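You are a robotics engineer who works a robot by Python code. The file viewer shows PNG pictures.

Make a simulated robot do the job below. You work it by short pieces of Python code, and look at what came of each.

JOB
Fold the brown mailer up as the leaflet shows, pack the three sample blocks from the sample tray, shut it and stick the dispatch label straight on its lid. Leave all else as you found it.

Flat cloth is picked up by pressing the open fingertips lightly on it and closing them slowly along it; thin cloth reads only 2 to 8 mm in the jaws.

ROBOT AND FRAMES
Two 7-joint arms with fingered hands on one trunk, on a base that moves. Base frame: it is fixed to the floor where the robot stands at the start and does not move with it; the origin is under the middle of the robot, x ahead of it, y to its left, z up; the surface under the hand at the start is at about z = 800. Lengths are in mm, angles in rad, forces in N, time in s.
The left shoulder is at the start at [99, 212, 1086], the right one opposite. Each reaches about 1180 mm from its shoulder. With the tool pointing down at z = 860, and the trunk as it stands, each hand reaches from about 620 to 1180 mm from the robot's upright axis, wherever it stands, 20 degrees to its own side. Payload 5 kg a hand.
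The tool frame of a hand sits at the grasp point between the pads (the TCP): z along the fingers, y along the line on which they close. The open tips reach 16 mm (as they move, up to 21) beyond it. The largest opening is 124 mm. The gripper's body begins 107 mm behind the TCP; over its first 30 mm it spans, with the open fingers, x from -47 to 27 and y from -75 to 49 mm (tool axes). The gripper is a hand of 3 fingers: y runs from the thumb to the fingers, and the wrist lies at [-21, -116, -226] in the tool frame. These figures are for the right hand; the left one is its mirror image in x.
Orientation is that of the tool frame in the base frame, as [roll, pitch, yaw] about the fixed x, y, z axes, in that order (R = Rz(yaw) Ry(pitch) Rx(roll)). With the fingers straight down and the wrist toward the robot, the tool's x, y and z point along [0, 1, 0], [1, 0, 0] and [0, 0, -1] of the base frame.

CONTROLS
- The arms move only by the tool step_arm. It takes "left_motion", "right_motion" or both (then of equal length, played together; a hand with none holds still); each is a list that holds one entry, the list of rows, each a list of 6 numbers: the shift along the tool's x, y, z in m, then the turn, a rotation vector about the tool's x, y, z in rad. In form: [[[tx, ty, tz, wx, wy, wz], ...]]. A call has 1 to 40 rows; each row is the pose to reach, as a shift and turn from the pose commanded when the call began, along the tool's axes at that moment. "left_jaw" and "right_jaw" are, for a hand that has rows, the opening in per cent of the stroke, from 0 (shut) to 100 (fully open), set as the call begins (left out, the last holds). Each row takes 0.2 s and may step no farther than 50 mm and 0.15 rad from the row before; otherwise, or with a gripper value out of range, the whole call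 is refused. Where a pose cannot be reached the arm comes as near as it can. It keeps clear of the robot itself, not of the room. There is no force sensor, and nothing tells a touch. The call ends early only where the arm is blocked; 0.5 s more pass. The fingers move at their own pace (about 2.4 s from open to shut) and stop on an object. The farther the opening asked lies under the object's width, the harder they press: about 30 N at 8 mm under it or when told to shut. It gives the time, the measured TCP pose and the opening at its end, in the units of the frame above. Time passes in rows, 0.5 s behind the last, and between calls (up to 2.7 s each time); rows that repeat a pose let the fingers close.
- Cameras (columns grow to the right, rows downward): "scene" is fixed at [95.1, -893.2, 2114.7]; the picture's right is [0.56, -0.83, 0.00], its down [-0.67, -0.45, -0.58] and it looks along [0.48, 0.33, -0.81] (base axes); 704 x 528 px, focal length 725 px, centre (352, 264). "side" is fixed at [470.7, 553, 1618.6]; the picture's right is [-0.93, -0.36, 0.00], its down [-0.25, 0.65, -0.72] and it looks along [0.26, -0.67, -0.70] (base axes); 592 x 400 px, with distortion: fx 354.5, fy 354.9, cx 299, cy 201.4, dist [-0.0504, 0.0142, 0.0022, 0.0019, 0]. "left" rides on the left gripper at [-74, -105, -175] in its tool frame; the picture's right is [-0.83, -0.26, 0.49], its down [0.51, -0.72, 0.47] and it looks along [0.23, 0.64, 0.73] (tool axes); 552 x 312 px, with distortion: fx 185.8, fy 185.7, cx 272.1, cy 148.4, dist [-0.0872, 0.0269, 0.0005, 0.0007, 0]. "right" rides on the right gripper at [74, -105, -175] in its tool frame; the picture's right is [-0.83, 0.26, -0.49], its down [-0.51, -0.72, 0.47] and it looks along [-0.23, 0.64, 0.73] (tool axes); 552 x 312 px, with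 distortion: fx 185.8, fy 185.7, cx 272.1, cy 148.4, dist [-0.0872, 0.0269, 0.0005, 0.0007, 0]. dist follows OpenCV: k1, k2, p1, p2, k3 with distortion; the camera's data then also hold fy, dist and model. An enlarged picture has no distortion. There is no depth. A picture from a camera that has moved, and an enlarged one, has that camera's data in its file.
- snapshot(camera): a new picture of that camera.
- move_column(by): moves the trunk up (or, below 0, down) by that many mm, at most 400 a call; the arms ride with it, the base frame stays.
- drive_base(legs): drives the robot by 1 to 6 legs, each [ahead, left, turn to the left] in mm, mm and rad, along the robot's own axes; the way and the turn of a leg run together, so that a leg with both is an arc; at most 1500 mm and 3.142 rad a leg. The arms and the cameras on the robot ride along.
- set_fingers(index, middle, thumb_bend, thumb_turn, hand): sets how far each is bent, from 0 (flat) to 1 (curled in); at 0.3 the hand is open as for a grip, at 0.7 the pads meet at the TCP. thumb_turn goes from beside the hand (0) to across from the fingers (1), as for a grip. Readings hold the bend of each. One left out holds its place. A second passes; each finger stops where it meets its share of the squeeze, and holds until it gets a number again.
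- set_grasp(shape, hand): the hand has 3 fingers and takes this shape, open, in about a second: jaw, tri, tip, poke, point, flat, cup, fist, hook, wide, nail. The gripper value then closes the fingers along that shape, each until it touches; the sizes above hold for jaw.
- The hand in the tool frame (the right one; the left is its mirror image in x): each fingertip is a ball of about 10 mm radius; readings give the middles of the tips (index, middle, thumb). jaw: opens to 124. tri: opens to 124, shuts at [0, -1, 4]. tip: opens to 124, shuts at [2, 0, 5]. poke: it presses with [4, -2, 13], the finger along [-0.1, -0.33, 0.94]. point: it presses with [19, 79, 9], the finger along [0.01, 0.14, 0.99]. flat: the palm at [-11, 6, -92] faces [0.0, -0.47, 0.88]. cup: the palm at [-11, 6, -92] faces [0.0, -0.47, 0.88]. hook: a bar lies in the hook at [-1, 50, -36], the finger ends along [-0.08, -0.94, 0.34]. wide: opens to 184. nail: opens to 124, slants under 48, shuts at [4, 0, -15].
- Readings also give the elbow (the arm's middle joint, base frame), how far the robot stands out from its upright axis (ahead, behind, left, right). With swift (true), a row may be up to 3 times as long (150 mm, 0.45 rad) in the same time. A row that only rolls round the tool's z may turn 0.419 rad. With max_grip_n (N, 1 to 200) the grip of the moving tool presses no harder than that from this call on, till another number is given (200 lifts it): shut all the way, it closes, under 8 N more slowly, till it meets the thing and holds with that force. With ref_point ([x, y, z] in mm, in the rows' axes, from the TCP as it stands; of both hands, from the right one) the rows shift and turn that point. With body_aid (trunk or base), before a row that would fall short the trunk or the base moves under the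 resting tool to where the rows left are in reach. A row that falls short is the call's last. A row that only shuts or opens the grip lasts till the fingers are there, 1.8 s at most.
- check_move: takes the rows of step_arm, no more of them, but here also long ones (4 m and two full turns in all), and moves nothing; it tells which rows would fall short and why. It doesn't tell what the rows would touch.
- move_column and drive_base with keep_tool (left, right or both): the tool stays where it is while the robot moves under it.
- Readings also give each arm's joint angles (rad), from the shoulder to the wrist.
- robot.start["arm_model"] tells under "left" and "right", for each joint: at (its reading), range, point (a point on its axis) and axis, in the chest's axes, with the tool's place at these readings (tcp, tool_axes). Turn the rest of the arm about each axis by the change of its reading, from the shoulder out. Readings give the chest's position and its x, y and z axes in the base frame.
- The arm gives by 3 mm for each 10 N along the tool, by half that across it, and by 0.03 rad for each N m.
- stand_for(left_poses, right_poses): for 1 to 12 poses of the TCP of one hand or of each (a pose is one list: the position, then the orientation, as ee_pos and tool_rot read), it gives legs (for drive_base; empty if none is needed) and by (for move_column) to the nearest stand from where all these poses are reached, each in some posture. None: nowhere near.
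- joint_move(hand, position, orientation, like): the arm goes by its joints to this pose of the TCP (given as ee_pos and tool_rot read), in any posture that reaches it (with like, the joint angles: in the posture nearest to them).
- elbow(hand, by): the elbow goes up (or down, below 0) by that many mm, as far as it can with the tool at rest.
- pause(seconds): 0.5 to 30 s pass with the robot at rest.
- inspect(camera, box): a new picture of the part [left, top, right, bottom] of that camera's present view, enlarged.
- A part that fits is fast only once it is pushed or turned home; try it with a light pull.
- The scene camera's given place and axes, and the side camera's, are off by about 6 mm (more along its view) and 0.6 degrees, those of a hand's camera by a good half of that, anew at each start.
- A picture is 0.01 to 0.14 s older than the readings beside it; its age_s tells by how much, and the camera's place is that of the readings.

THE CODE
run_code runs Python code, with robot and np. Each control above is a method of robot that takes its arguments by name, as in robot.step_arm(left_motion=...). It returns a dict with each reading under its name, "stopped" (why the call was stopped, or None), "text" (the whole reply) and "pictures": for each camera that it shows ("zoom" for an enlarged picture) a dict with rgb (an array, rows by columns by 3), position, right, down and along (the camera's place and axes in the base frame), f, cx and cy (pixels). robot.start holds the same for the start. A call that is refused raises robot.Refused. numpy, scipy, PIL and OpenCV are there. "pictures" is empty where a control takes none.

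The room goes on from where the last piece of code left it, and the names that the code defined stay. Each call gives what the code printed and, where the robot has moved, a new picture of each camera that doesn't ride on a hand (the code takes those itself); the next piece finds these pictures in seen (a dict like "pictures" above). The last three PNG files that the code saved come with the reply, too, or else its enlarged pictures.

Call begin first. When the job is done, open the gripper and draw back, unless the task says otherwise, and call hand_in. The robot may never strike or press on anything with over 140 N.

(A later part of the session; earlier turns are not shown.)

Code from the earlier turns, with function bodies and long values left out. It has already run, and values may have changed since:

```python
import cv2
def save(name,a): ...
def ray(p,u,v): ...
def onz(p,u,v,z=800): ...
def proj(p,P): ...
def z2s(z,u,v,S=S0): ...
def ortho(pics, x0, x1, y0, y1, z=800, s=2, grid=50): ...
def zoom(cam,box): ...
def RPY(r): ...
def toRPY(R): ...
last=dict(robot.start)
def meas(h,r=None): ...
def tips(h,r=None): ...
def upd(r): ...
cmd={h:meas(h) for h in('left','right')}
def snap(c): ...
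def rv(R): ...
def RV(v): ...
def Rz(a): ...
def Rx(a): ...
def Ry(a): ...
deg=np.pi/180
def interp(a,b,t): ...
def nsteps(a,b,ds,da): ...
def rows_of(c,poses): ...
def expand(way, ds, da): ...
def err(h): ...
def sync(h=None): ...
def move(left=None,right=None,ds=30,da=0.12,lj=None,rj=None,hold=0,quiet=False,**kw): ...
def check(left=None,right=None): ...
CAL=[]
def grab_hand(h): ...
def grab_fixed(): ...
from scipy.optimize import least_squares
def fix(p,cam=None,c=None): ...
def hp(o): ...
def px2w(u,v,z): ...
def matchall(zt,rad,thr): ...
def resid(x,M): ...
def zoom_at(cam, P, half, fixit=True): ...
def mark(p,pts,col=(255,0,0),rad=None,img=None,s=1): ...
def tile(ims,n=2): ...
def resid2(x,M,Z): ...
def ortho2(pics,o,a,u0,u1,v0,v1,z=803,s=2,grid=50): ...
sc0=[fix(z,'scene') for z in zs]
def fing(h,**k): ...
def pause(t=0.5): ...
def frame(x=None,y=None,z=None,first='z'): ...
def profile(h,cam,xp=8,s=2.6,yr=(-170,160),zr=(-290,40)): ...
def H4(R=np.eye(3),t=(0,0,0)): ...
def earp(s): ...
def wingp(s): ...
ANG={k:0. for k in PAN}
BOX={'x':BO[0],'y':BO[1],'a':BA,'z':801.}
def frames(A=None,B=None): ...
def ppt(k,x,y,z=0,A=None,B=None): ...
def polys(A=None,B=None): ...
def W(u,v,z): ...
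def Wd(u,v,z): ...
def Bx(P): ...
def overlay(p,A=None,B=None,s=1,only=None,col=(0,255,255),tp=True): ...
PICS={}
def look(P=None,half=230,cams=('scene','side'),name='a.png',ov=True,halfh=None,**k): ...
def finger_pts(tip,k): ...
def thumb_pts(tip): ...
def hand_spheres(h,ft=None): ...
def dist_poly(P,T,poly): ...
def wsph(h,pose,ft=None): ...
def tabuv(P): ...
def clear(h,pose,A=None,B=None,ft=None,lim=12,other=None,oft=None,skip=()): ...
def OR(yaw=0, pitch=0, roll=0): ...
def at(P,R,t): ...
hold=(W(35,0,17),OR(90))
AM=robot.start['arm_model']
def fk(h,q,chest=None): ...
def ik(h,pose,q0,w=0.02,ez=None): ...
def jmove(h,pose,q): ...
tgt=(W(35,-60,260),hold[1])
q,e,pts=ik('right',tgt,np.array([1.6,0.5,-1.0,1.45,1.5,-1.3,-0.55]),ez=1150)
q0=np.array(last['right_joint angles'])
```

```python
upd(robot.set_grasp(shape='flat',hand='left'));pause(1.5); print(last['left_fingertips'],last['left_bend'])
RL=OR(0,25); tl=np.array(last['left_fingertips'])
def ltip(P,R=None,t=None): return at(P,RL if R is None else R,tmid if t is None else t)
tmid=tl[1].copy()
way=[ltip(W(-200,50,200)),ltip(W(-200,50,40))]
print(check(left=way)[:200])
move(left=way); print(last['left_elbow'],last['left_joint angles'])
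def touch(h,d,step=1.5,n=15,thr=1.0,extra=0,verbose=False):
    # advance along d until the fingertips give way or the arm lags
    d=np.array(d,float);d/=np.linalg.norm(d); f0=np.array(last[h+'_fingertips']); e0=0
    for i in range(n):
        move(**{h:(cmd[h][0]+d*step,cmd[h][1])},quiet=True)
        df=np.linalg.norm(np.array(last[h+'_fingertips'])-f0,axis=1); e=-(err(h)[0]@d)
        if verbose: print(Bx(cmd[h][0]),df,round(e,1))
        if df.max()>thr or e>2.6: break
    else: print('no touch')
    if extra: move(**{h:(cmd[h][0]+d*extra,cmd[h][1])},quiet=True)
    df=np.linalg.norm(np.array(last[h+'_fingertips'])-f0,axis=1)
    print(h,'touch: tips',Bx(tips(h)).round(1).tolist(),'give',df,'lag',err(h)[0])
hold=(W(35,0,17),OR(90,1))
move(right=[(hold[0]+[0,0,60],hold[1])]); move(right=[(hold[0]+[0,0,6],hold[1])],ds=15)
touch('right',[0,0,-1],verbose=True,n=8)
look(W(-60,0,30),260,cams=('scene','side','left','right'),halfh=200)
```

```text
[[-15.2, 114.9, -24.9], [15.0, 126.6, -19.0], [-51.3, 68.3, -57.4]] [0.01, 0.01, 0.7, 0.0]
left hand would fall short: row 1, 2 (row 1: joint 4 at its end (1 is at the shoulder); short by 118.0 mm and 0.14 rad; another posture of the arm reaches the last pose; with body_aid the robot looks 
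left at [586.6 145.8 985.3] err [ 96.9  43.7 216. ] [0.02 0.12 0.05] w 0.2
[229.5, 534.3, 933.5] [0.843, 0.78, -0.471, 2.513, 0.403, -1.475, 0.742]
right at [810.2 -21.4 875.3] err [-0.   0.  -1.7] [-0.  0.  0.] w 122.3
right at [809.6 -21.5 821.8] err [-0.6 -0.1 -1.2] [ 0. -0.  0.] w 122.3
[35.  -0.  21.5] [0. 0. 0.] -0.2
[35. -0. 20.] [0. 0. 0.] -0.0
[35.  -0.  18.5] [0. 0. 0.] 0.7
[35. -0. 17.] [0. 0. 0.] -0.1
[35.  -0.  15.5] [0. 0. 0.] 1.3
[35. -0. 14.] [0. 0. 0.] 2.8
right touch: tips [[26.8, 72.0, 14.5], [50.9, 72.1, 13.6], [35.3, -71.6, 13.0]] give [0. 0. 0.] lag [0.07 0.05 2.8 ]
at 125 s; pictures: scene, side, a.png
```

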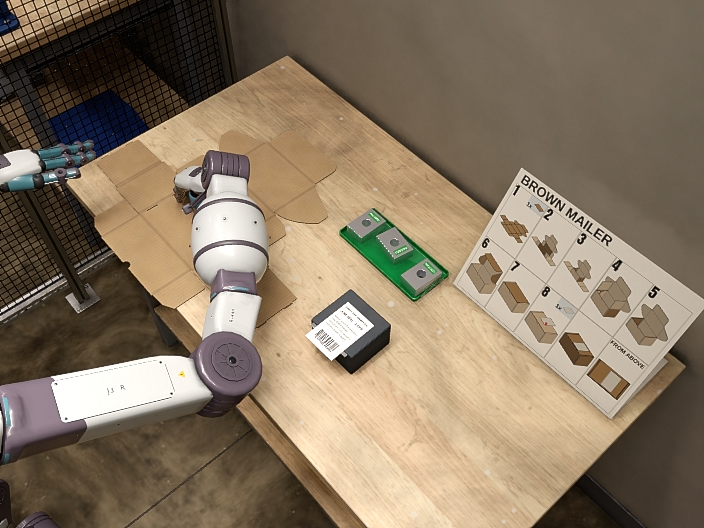

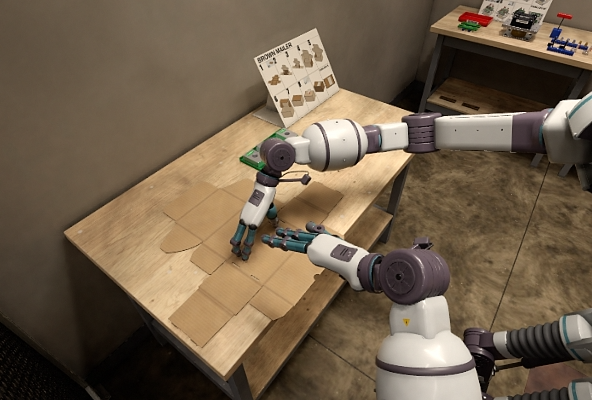

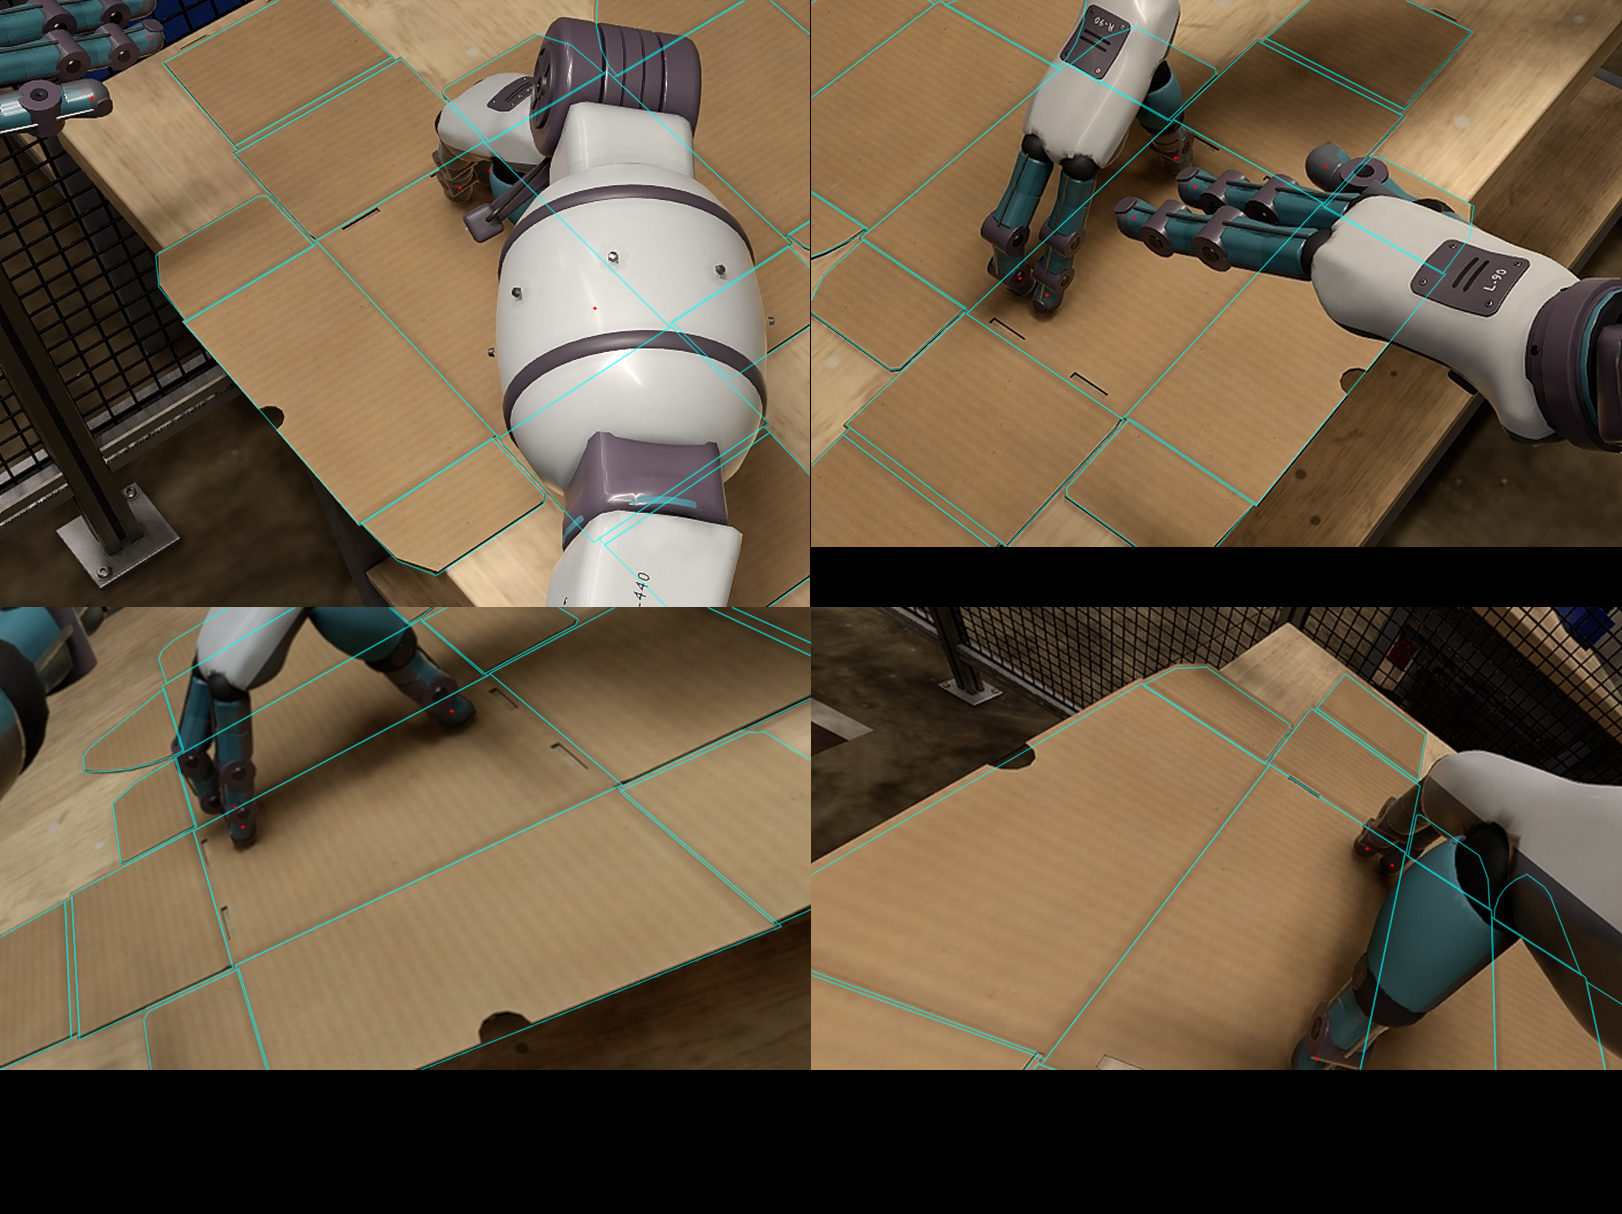

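```python
import re
def cmd_tips(h):
    t=robot.check_move(**{h+'_motion':[[[0,0,0,0,0,0]]]})['text']
    return np.array(eval(re.search(h+r' fingertips at the last pose.*?: (\[\[.*?\]\])',t).group(1)))
print(cmd_tips('left'),tips('left')); print(cmd_tips('right'),cmd['right'][0]+np.array(last['right_fingertips'])@cmd['right'][1].T)
sync('left')
class Short(Exception): pass
def move(left=None,right=None,ds=30,da=0.12,lj=None,rj=None,hold=0,quiet=False,chk=True,**kw):
    way={}
    for h,w in(('left',left),('right',right)):
        if w is not None: way[h]=[w] if isinstance(w,tuple) else list(w)
    ex=expand(way,ds,da)
    for h in ex: ex[h]+= [ex[h][-1]]*hold
    N=len(next(iter(ex.values()))); r=None
    if chk:
        idx=sorted(set(np.linspace(0,N-1,min(N,40)).round().astype(int)))
        t=robot.check_move(**{h+'_motion':[rows_of(cmd[h],[ex[h][i] for i in idx])] for h in ex})['text']
        if 'every row is in reach' not in t.split('\n')[0] or 'fall short' in t: raise Short(f'of {len(idx)}: '+t[:500])
    for i in range(0,N,40):
        a=dict(kw)
        for h in ex: a[h+'_motion']=[rows_of(cmd[h],ex[h][i:i+40])]
        if lj is not None and i==0: a['left_jaw']=lj
        if rj is not None and i==0: a['right_jaw']=rj
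        r=upd(robot.step_arm(**a))
        for h in ex: cmd[h]=ex[h][i:i+40][-1]
        bad=[h for h in ex if np.linalg.norm(err(h)[0])>14 or np.linalg.norm(err(h)[1])>0.1]
        extra=[l for l in r['text'].split('\n') if 'short' in l or 'block' in l or 'back' in l]
        if r['stopped'] or bad or extra:
            for h in ex:
                print(h,'err',err(h)); 
                ct=cmd_tips(h); mine=cmd[h][0]+np.array(last[h+'_fingertips'])@cmd[h][1].T
                if np.abs(ct-mine).max()>3: sync(h); print(h,'resynced; cmd-tip offset',(ct-tips(h)).mean(0))
            raise Short(f"{r['stopped']} {extra}")
    if not quiet:
        for h in ex: print(h,'TCP(box)',np.round(Bx(meas(h)[0]),1),'err',np.round(err(h)[0],1),np.round(err(h)[1],3),'w',last[h+'_grip_width'],'elbow',last[h+'_elbow'])
    return r
RL=OR(0,15)
way=[ltip(W(-130,110,120)),ltip(W(-195,60,40))]
print(check(left=way)[:200])
```

```text
[[ 682.  109. 1044.]
 [ 702.  136. 1042.]
 [ 622.   87. 1061.]] [[ 681.78  109.11 1045.8 ]
 [ 702.7   136.65 1044.12]
 [ 621.57   86.33 1061.63]]
[[820.  50. 811.]
 [845.  44. 810.]
 [791. -91. 811.]] [[821.14  50.16 811.36]
 [844.42  43.94 810.36]
 [791.69 -90.66 810.55]]
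every row is in reach
left fingertips at the last pose, as now bent (base frame): [[582.0, 71.0, 842.0], [604.0, 97.0, 840.0], [522.0, 51.0, 861.0]]
at 125 s; pictures: scene, side
```

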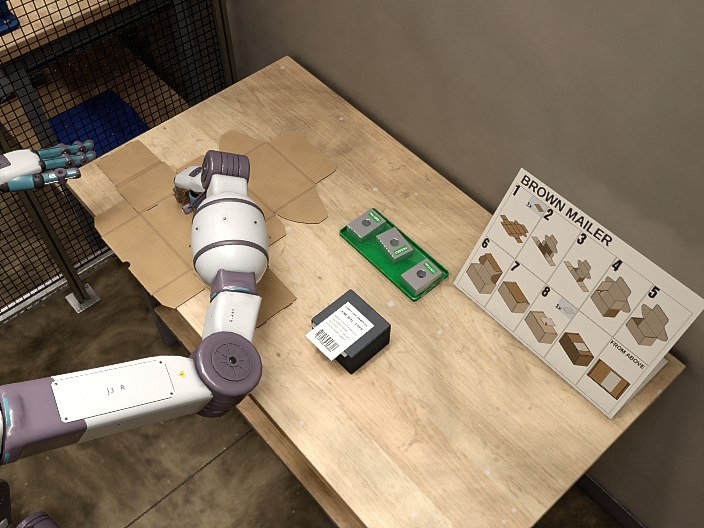

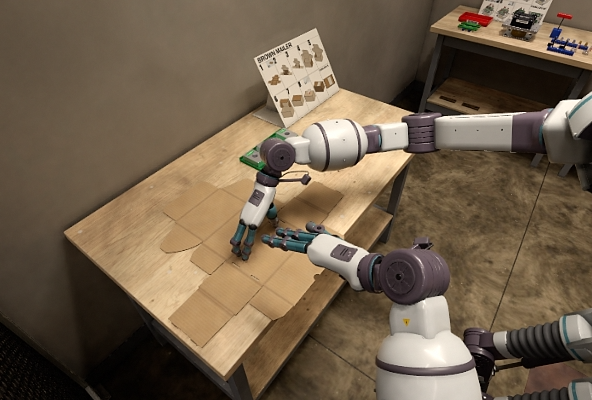

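```python
move(left=[ltip(W(-130,110,120)),ltip(W(-195,50,40)),ltip(W(-190,45,-18))])
move(left=[ltip(W(-165,45,-18))],ds=10)
def arc(k,pts,y,n=-11,A=None):
    return [ppt(k,r_,y,n,A={**(A or {}),k:th}) for th,r_ in pts]
way=[ltip(P_) for P_ in arc('front',[(3,98),(8,97),(14,93),(22,90),(30,88),(40,88)],-45)]
print([Bx(P_).round().tolist() for P_ in arc('front',[(3,98),(8,97),(14,93),(22,90),(30,88),(40,88)],-45)])
move(left=way,ds=8)
print(last['left_fingertips'],err('right'))
look(W(-60,0,30),260,cams=('scene','side','left','right'),halfh=200,A={'front':40})
```

```text
left TCP(box) [-309.2   30.4  -70.9] err [-1.7  0.9 -1.8] [ 0.01  0.01 -0.01] w 0.2 elbow [57.7, 510.3, 874.0]
left TCP(box) [-284.    30.6  -69.5] err [-1.4  1.  -0.4] [ 0.01  0.01 -0.01] w 0.2 elbow [80.3, 501.4, 866.3]
[[-165.0, 45.0, -5.0], [-165.0, 45.0, 4.0], [-160.0, 45.0, 13.0], [-155.0, 45.0, 25.0], [-149.0, 45.0, 35.0], [-141.0, 45.0, 49.0]]
left TCP(box) [-262.2   29.8   -3.2] err [-3.3  0.7 -1.2] [ 0.  0. -0.] w 0.2 elbow [122.6, 496.0, 865.2]
[[-16.0, 114.8, -26.0], [14.7, 129.7, -22.0], [-51.3, 68.3, -57.4]] (array([ 0.87, -0.15,  5.6 ]), array([ 0., -0., -0.]))
at 132 s; pictures: scene, side, a.png
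```

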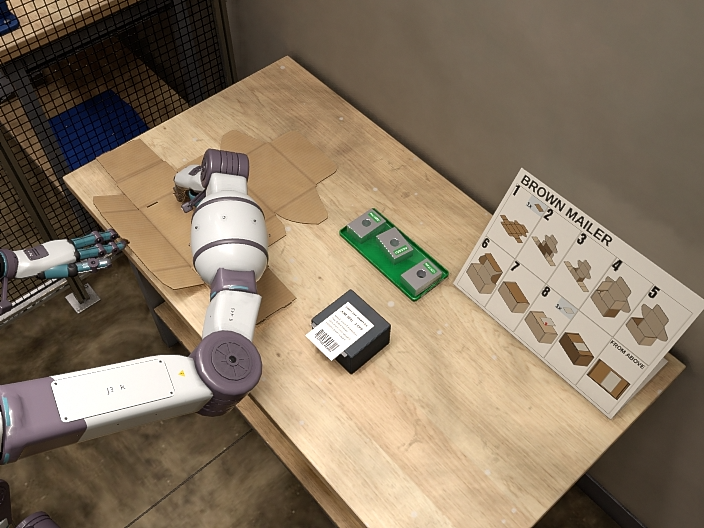

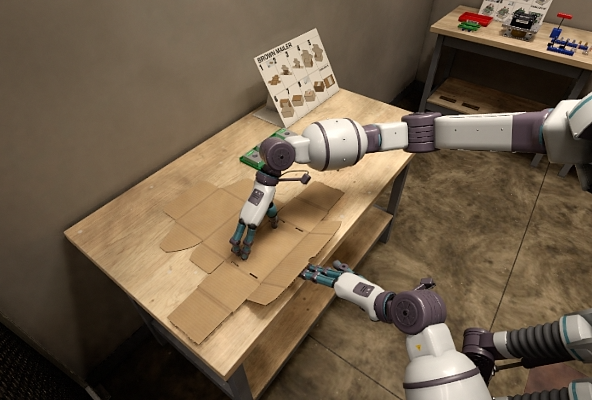

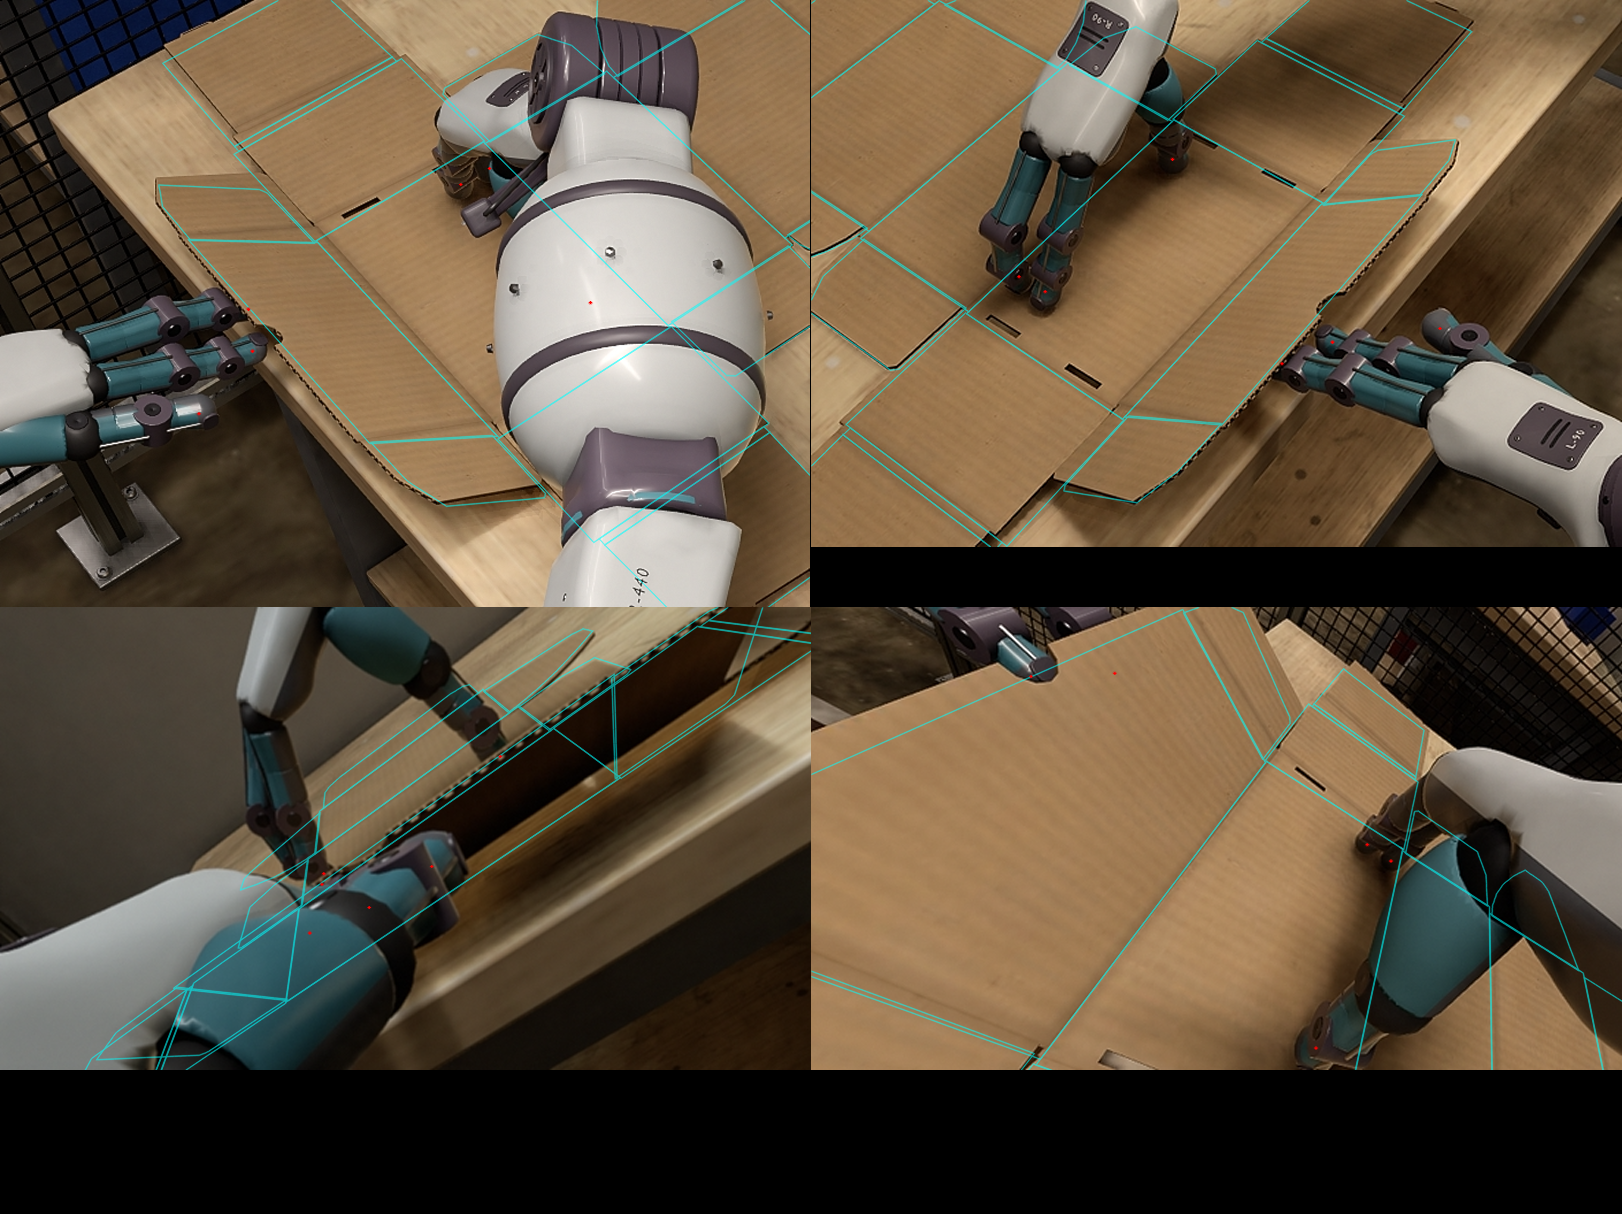

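```python
move(right=(cmd['right'][0]+[0,0,-2.5],cmd['right'][1]))
way=[ltip(P_) for P_ in arc('front',[(50,88),(60,88),(70,88),(80,88),(90,88)],-45,n=-12)]
move(left=way,ds=8)
print(last['left_fingertips'],err('right'))
look(W(-60,0,30),220,cams=('side','right'),halfh=200,A={'front':90},name='a.png')
way=[ltip(P_) for P_ in arc('front',[(80,88),(70,88),(60,88),(50,88),(35,88)],-45,n=-12)]
move(left=way,ds=8);pause(1)
print(last['left_fingertips'],err('right'))
look(W(-60,0,30),220,cams=('side','right'),halfh=200,A={'front':60},name='b.png')
```

```text
right TCP(box) [35.8  0.5 19. ] err [0.9 0.2 7.5] [-0.01 -0.   -0.  ] w 111.9 elbow [449.9, -407.6, 1029.7]
left TCP(box) [-198.9   30.1   37.7] err [-2.4  0.8 -0.2] [ 0.01  0.01 -0.01] w 0.2 elbow [193.2, 463.4, 859.3]
[[-16.0, 114.8, -26.0], [15.5, 132.0, -25.2], [-51.3, 68.3, -57.4]] (array([ 0.97, -0.75,  5.2 ]), array([ 0.01, -0.01, -0.  ]))
left TCP(box) [-265.7   30.7  -10.8] err [-2.1  1.3 -1.3] [ 0.    0.   -0.01] w 0.2 elbow [116.1, 499.5, 864.9]
[[-16.0, 114.8, -26.0], [15.1, 128.4, -20.3], [-51.3, 68.3, -57.4]] (array([-0.13,  0.25,  5.1 ]), array([ 0., -0., -0.]))
at 142 s; pictures: scene, side, a.png, b.png
```

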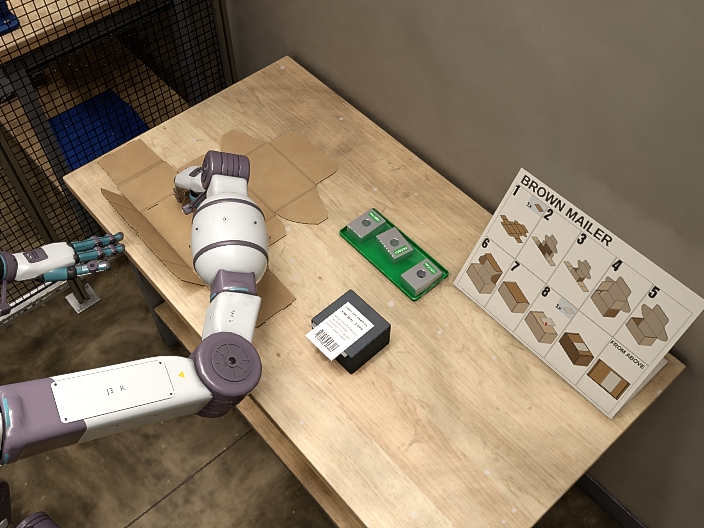

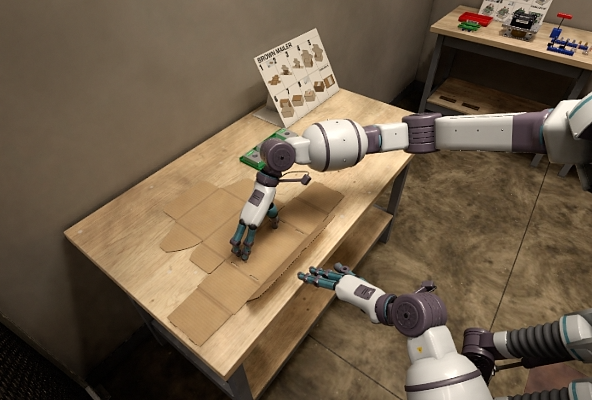

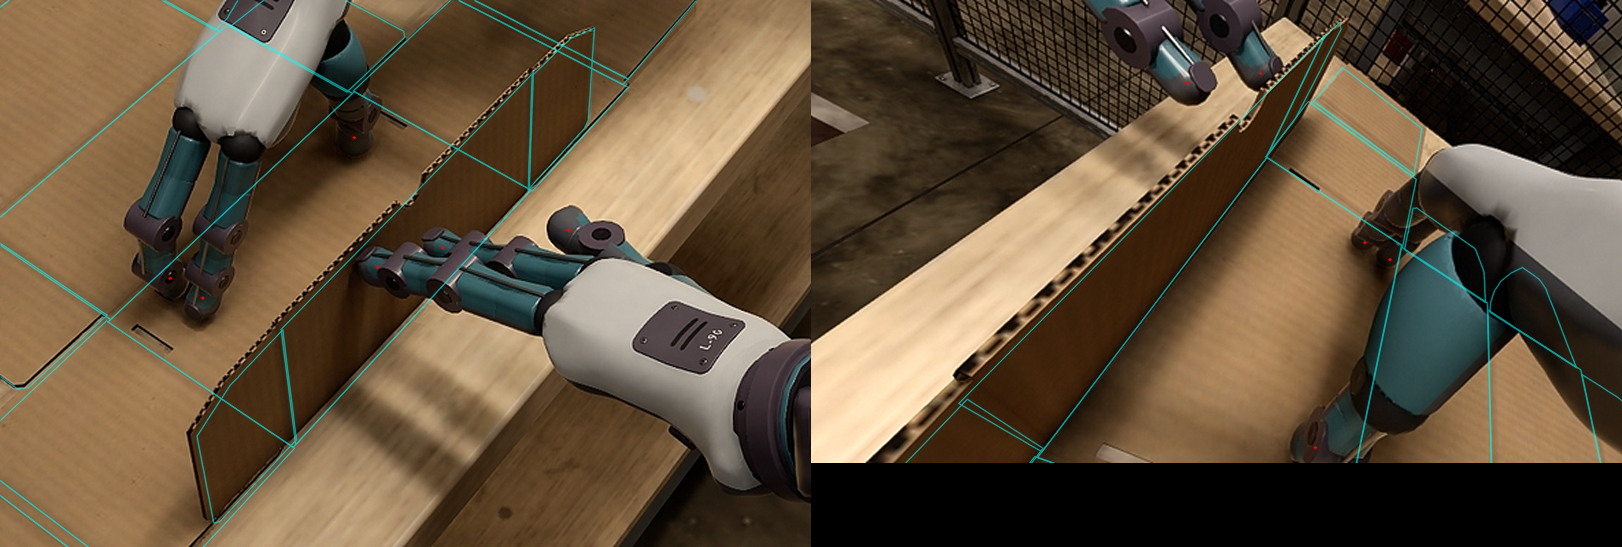

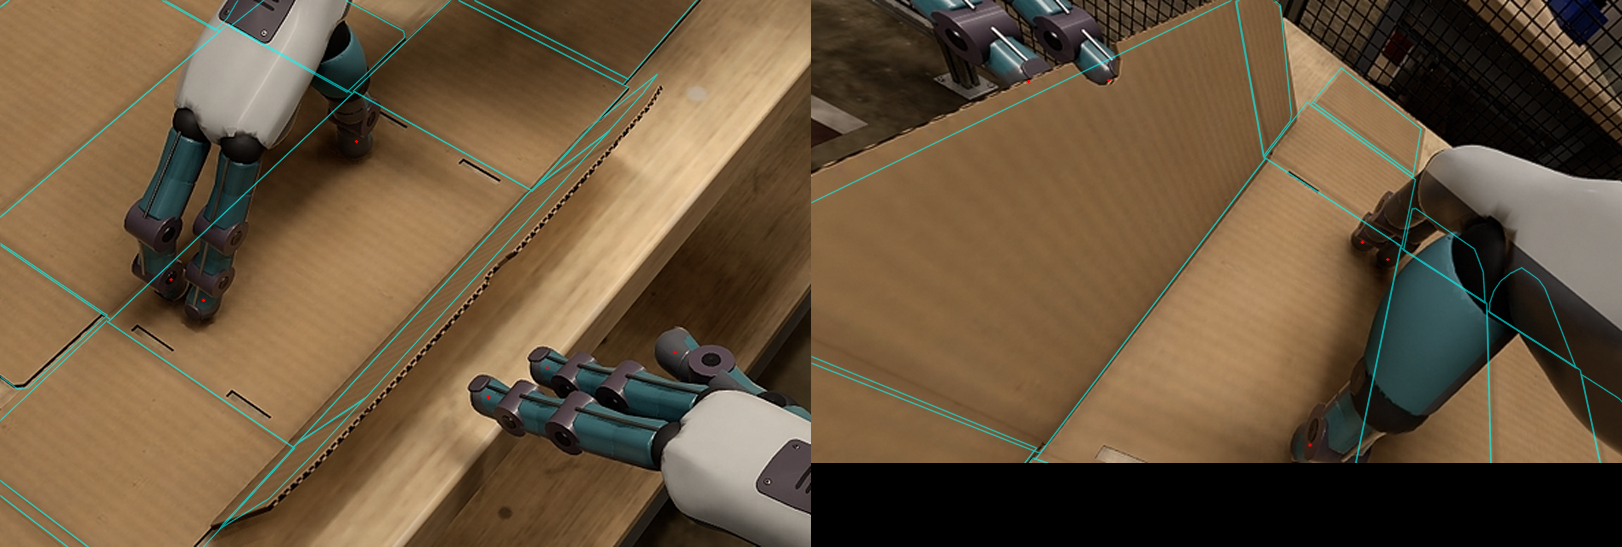

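```python
print(clear('right',meas('right'),A={'front':130}))
way=[ltip(P_) for P_ in arc('front',[(a,86) for a in (50,65,80,90,100,110,120,127)],-45,n=-12)]
move(left=way,ds=8)
print(last['left_fingertips'],err('right'))
look(W(-60,0,30),220,cams=('side','right'),halfh=200,A={'front':127},name='a.png')
way=[ltip(P_) for P_ in arc('front',[(a,86) for a in (115,100,85,70,55)],-45,n=-12)]
move(left=way,ds=8);pause(1)
print(last['left_fingertips'],err('right'))
look(W(-60,0,30),220,cams=('side','right','scene','left'),halfh=200,A={'front':90},name='b.png')
```

```text
base:thumb3:1 front:thumb1:12 back:middle3:9 TABLE:thumb3:3
left TCP(box) [-144.5   30.    25.6] err [-2.3  0.6 -0.2] [-0. -0. -0.] w 0.2 elbow [227.6, 441.6, 855.5]
[[-16.0, 114.8, -26.0], [14.9, 133.6, -27.3], [-51.3, 68.3, -57.4]] (array([0.07, 0.15, 5.  ]), array([ 0.  , -0.01,  0.  ]))
left TCP(box) [-244.8   29.6   11.6] err [-1.3 -0.  -1.8] [ 0.    0.   -0.01] w 0.2 elbow [147.3, 488.1, 863.9]
[[-16.0, 114.8, -26.0], [14.8, 131.1, -23.8], [-51.3, 68.3, -57.4]] (array([0.07, 0.35, 5.1 ]), array([ 0., -0.,  0.]))
at 153 s; pictures: scene, side, a.png, b.png
```

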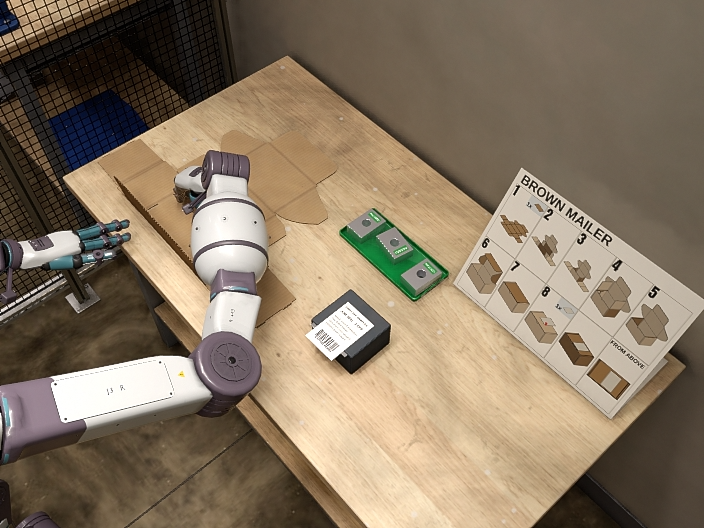

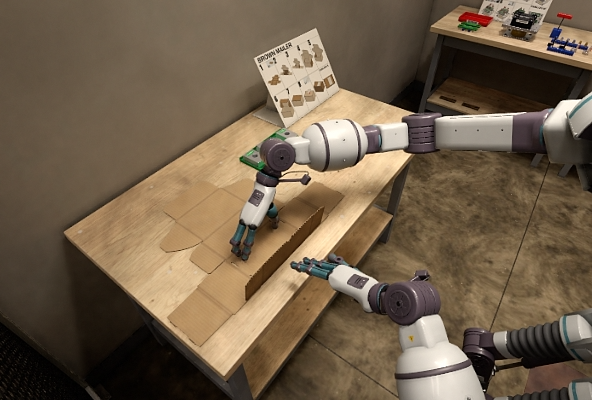

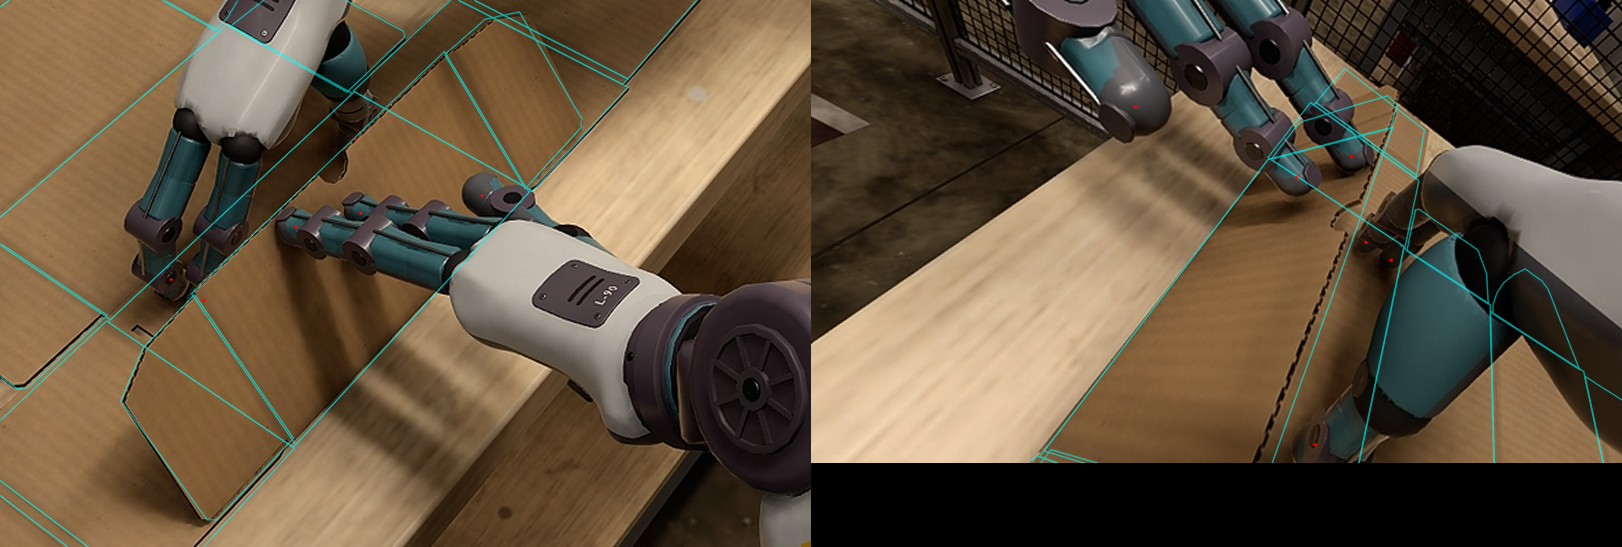

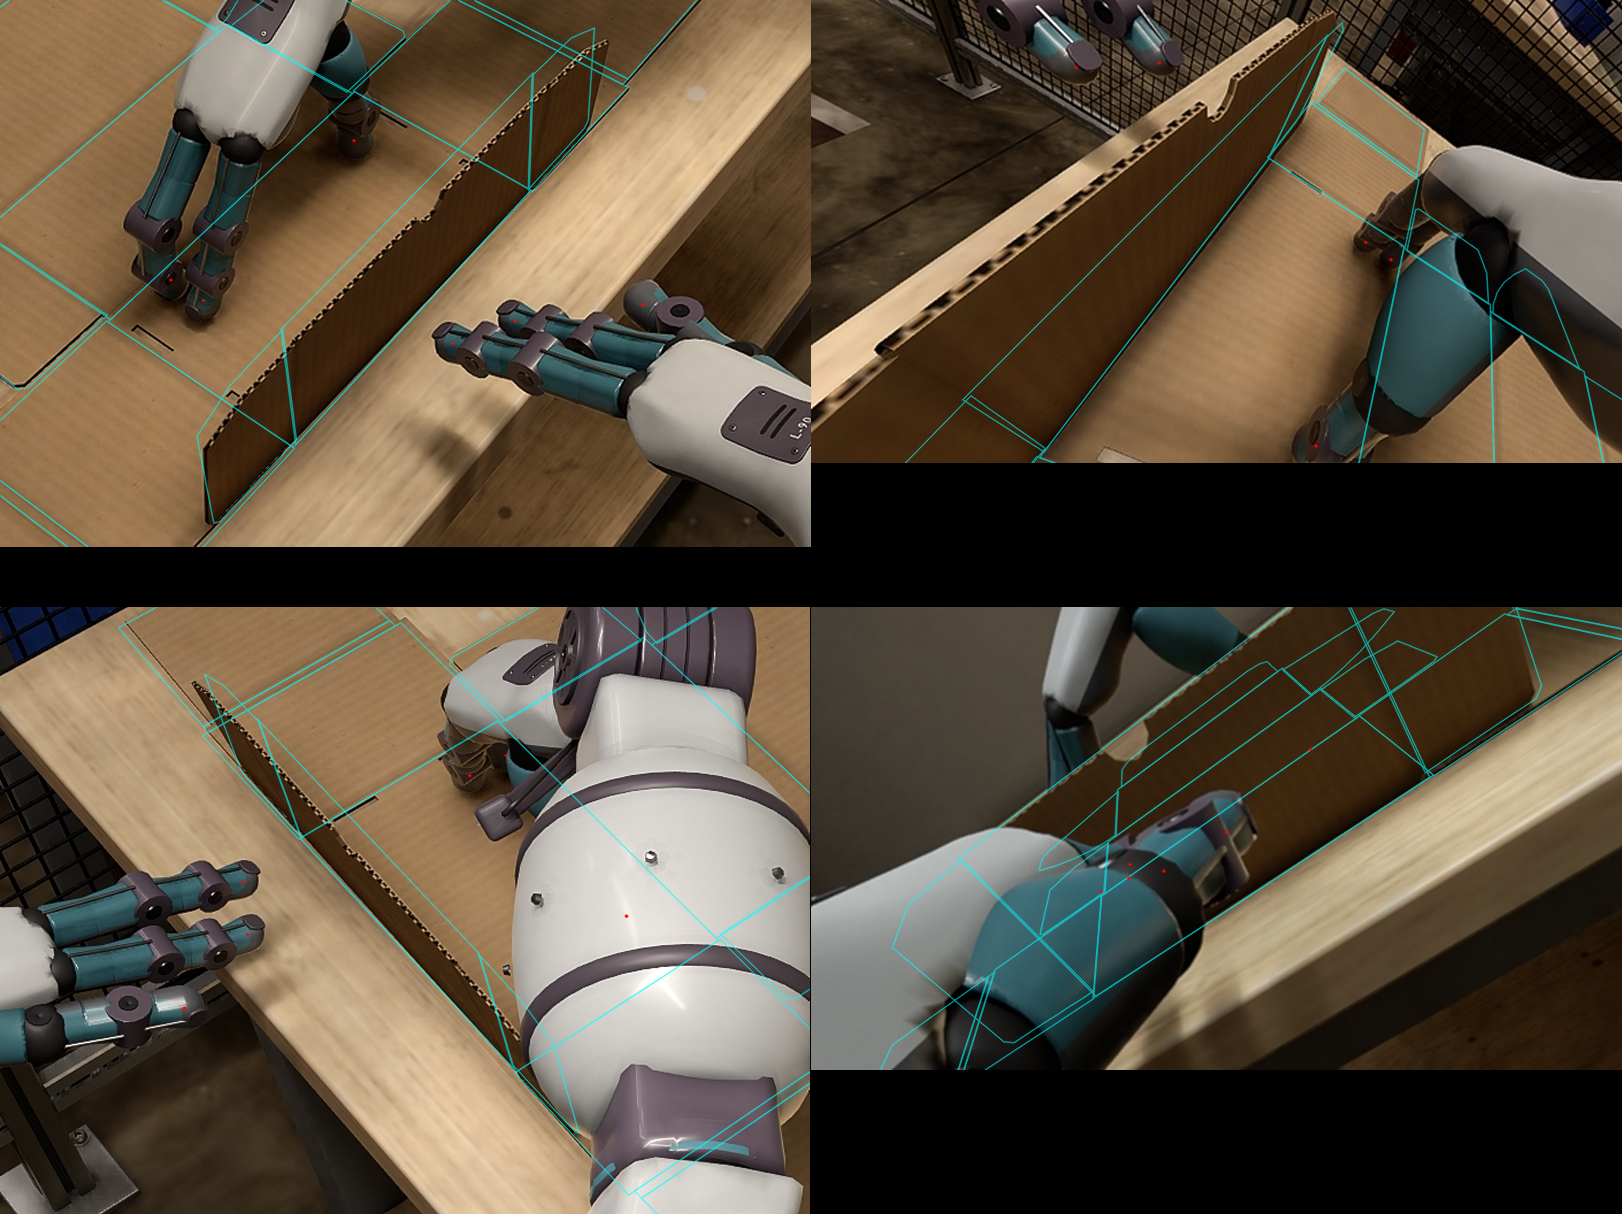

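```python
SCL={'scene':1.15,'side':1.37,'left':1.47,'right':1.47}
def fit(obs,params,apply=True):
    # obs: (picture, panel, x, y, u, v) ; u,v in raw picture px ; params: list of names in BOX or ANG
    def unpack(x):
        A={};B={}
        for k,v in zip(params,x): (A if k in ANG else B)[k]=v
        return A,B
    def f(x):
        A,B=unpack(x); T=frames(A,B)
        return np.concatenate([proj(p,(T[k]@[px,py,0,1])[:3])[0]-[u,v] for p,k,px,py,u,v in obs])
    x0=[ANG[k] if k in ANG else BOX.get(k,0.) for k in params]
    s=least_squares(f,x0,x_scale=[0.01 if k in('a','pitch','roll') else 1 for k in params]); A,B=unpack(s.x)
    print({k:round(float(v),3) for k,v in zip(params,s.x)},'res',s.fun.round(1))
    if apply: ANG.update(A);BOX.update(B)
def tobs(cams,L):
    # L: (cam, panel, x, y, U, V) with U,V in the tiled picture
    out=[]; Wt=max(int(round(PICS[c]['rgb'].shape[1]*SCL[c])) for c in cams); Ht=max(int(round(PICS[c]['rgb'].shape[0]*SCL[c])) for c in cams)
    for k,px,py,U,V in L:
        i=int(U//Wt)+2*int(V//Ht); c=cams[i]
        out.append((PICS[c],k,px,py,(U%Wt+.5)/SCL[c]-.5,(V%Ht+.5)/SCL[c]-.5))
    return out
# automatic base pose from the flat reference
REFZ=803
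def box_ortho(pics,u0=-200,u1=400,v0=-350,v1=350,s=2,grid=50,z=REFZ): return ortho2(pics,(BOX['x'],BOX['y']),BOX['a'],u0,u1,v0,v1,z=z,s=s,grid=grid)
REF=box_ortho([fix(c) for c in CAL if c['cam']=='side'][3:],grid=0); REF2=box_ortho(sc0,grid=0)
def basepose(p,pts,ref=None,rad=15,apply=True,thr=0.6):
    ref=ref if ref is not None else (REF2 if p['cam']=='scene' else REF)
    g0=hp(ref)[0];g1=hp(box_ortho([p],grid=0))[0]; A=[];B=[];w=24;R_=w+rad*2
    for u,v in pts:
        i,j=int((400-u)*2),int((350-v)*2)
        res=cv2.matchTemplate(g1[i-R_:i+R_+1,j-R_:j+R_+1],g0[i-w:i+w+1,j-w:j+w+1],cv2.TM_CCOEFF_NORMED); _,mx,_,(a,b)=cv2.minMaxLoc(res)
        d=-np.array([b-rad*2,a-rad*2])/2; print((u,v),round(mx,2),d)
        if mx>thr: A.append([u,v]);B.append([u+d[0],v+d[1]])
    A=np.array(A,float);B=np.array(B,float)
    s=least_squares(lambda x:(A@Rz(x[2])[:2,:2].T+x[:2]-B).ravel(),[0,0,0]).x; print('shift',s[:2],'turn deg',s[2]/deg)
    if apply:
        P_=W(s[0],s[1],0); BOX['x'],BOX['y']=P_[:2]; BOX['a']+=s[2]
z=zoom_at('side',W(50,0,0),400)
basepose(z,[(68,210),(0,316),(60,316),(172,100),(235,190),(300,97),(225,-192),(50,-318),(72,165)])
ANG['front']=84
z1=zoom_at('side',W(-67,0,60),160); pause(25); z2=zoom_at('side',W(-67,0,60),160)
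save('a.png',tile([overlay(z1,s=1.4),overlay(z2,s=1.4)]))
```

```text
(68, 210) 0.91 [4. 0.]
(0, 316) 0.4 [ 15. -14.]
(60, 316) 0.91 [ 5.  -0.5]
(172, 100) 0.96 [ 3.  -0.5]
(235, 190) 0.97 [ 4. -2.]
(300, 97) 0.93 [ 2.5 -3. ]
(225, -192) 0.23 [ 12.5 -11.5]
(50, -318) 0.94 [-2.  0.]
(72, 165) 0.31 [12.5  8.5]
shift [1.65 0.66] turn deg -0.6420713939746535
at 181 s; pictures: scene, side, a.png
```

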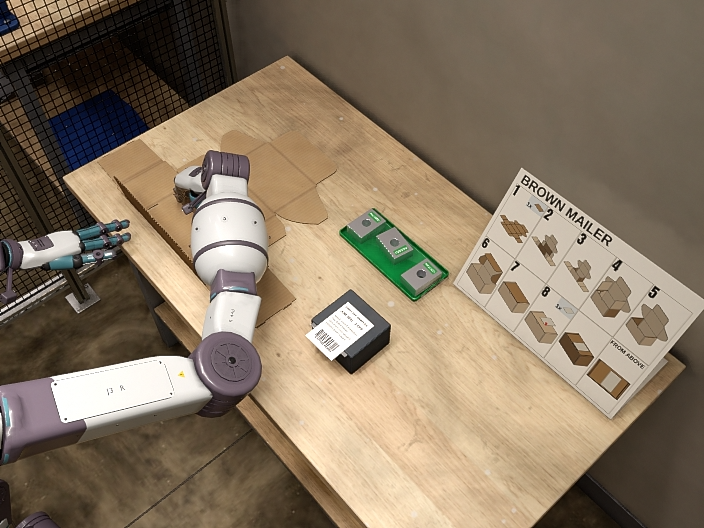

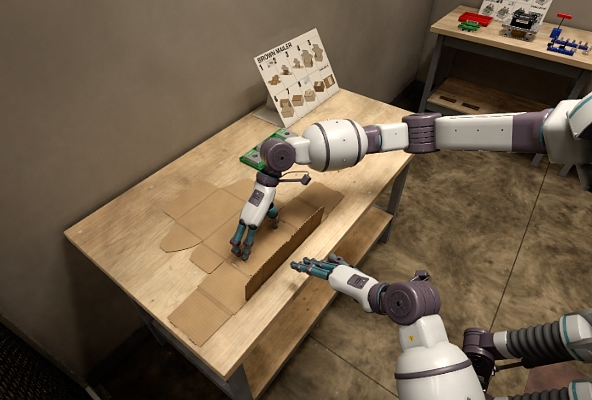

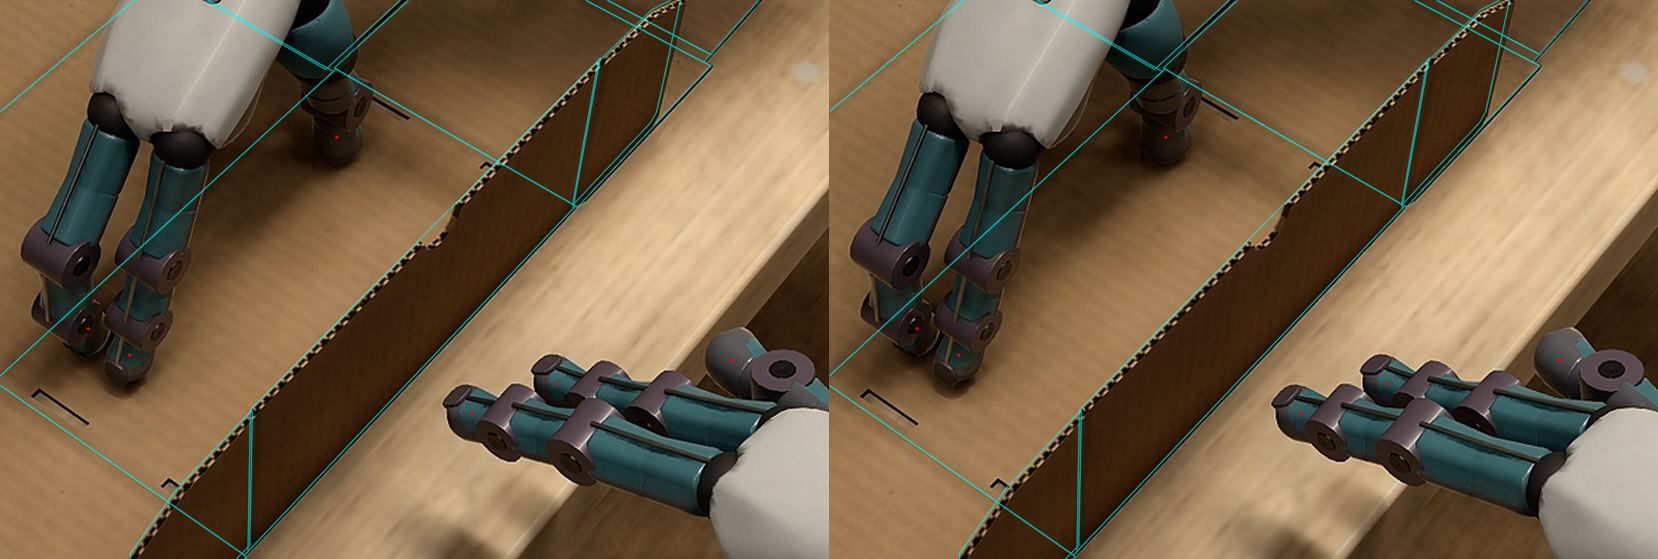

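```python
way=[ltip(P_) for P_ in arc('front',[(a,86) for a in (70,85,100,112,122,128,132)],-45,n=-12)]
move(left=way,ds=8)
way=[ltip(P_) for P_ in arc('front',[(a,86) for a in (120,105,90,75,60)],-45,n=-12)]
move(left=way,ds=10)
ANG['front']=88
z1=zoom_at('side',W(-67,0,60),160); z2=zoom_at('right',W(-67,0,60),160)
save('a.png',tile([overlay(z1,s=1.4),overlay(z2,s=1.4)]))
```

```text
left TCP(box) [-137.4   28.2   20.2] err [-1.9  0.1 -1.6] [ 0.   -0.   -0.01] w 0.2 elbow [229.3, 437.4, 855.2]
left TCP(box) [-238.8   28.2   17.3] err [-1.3 -0.2 -1.1] [ 0.    0.   -0.01] w 0.2 elbow [154.1, 485.3, 864.3]
at 190 s; pictures: scene, side, a.png
```

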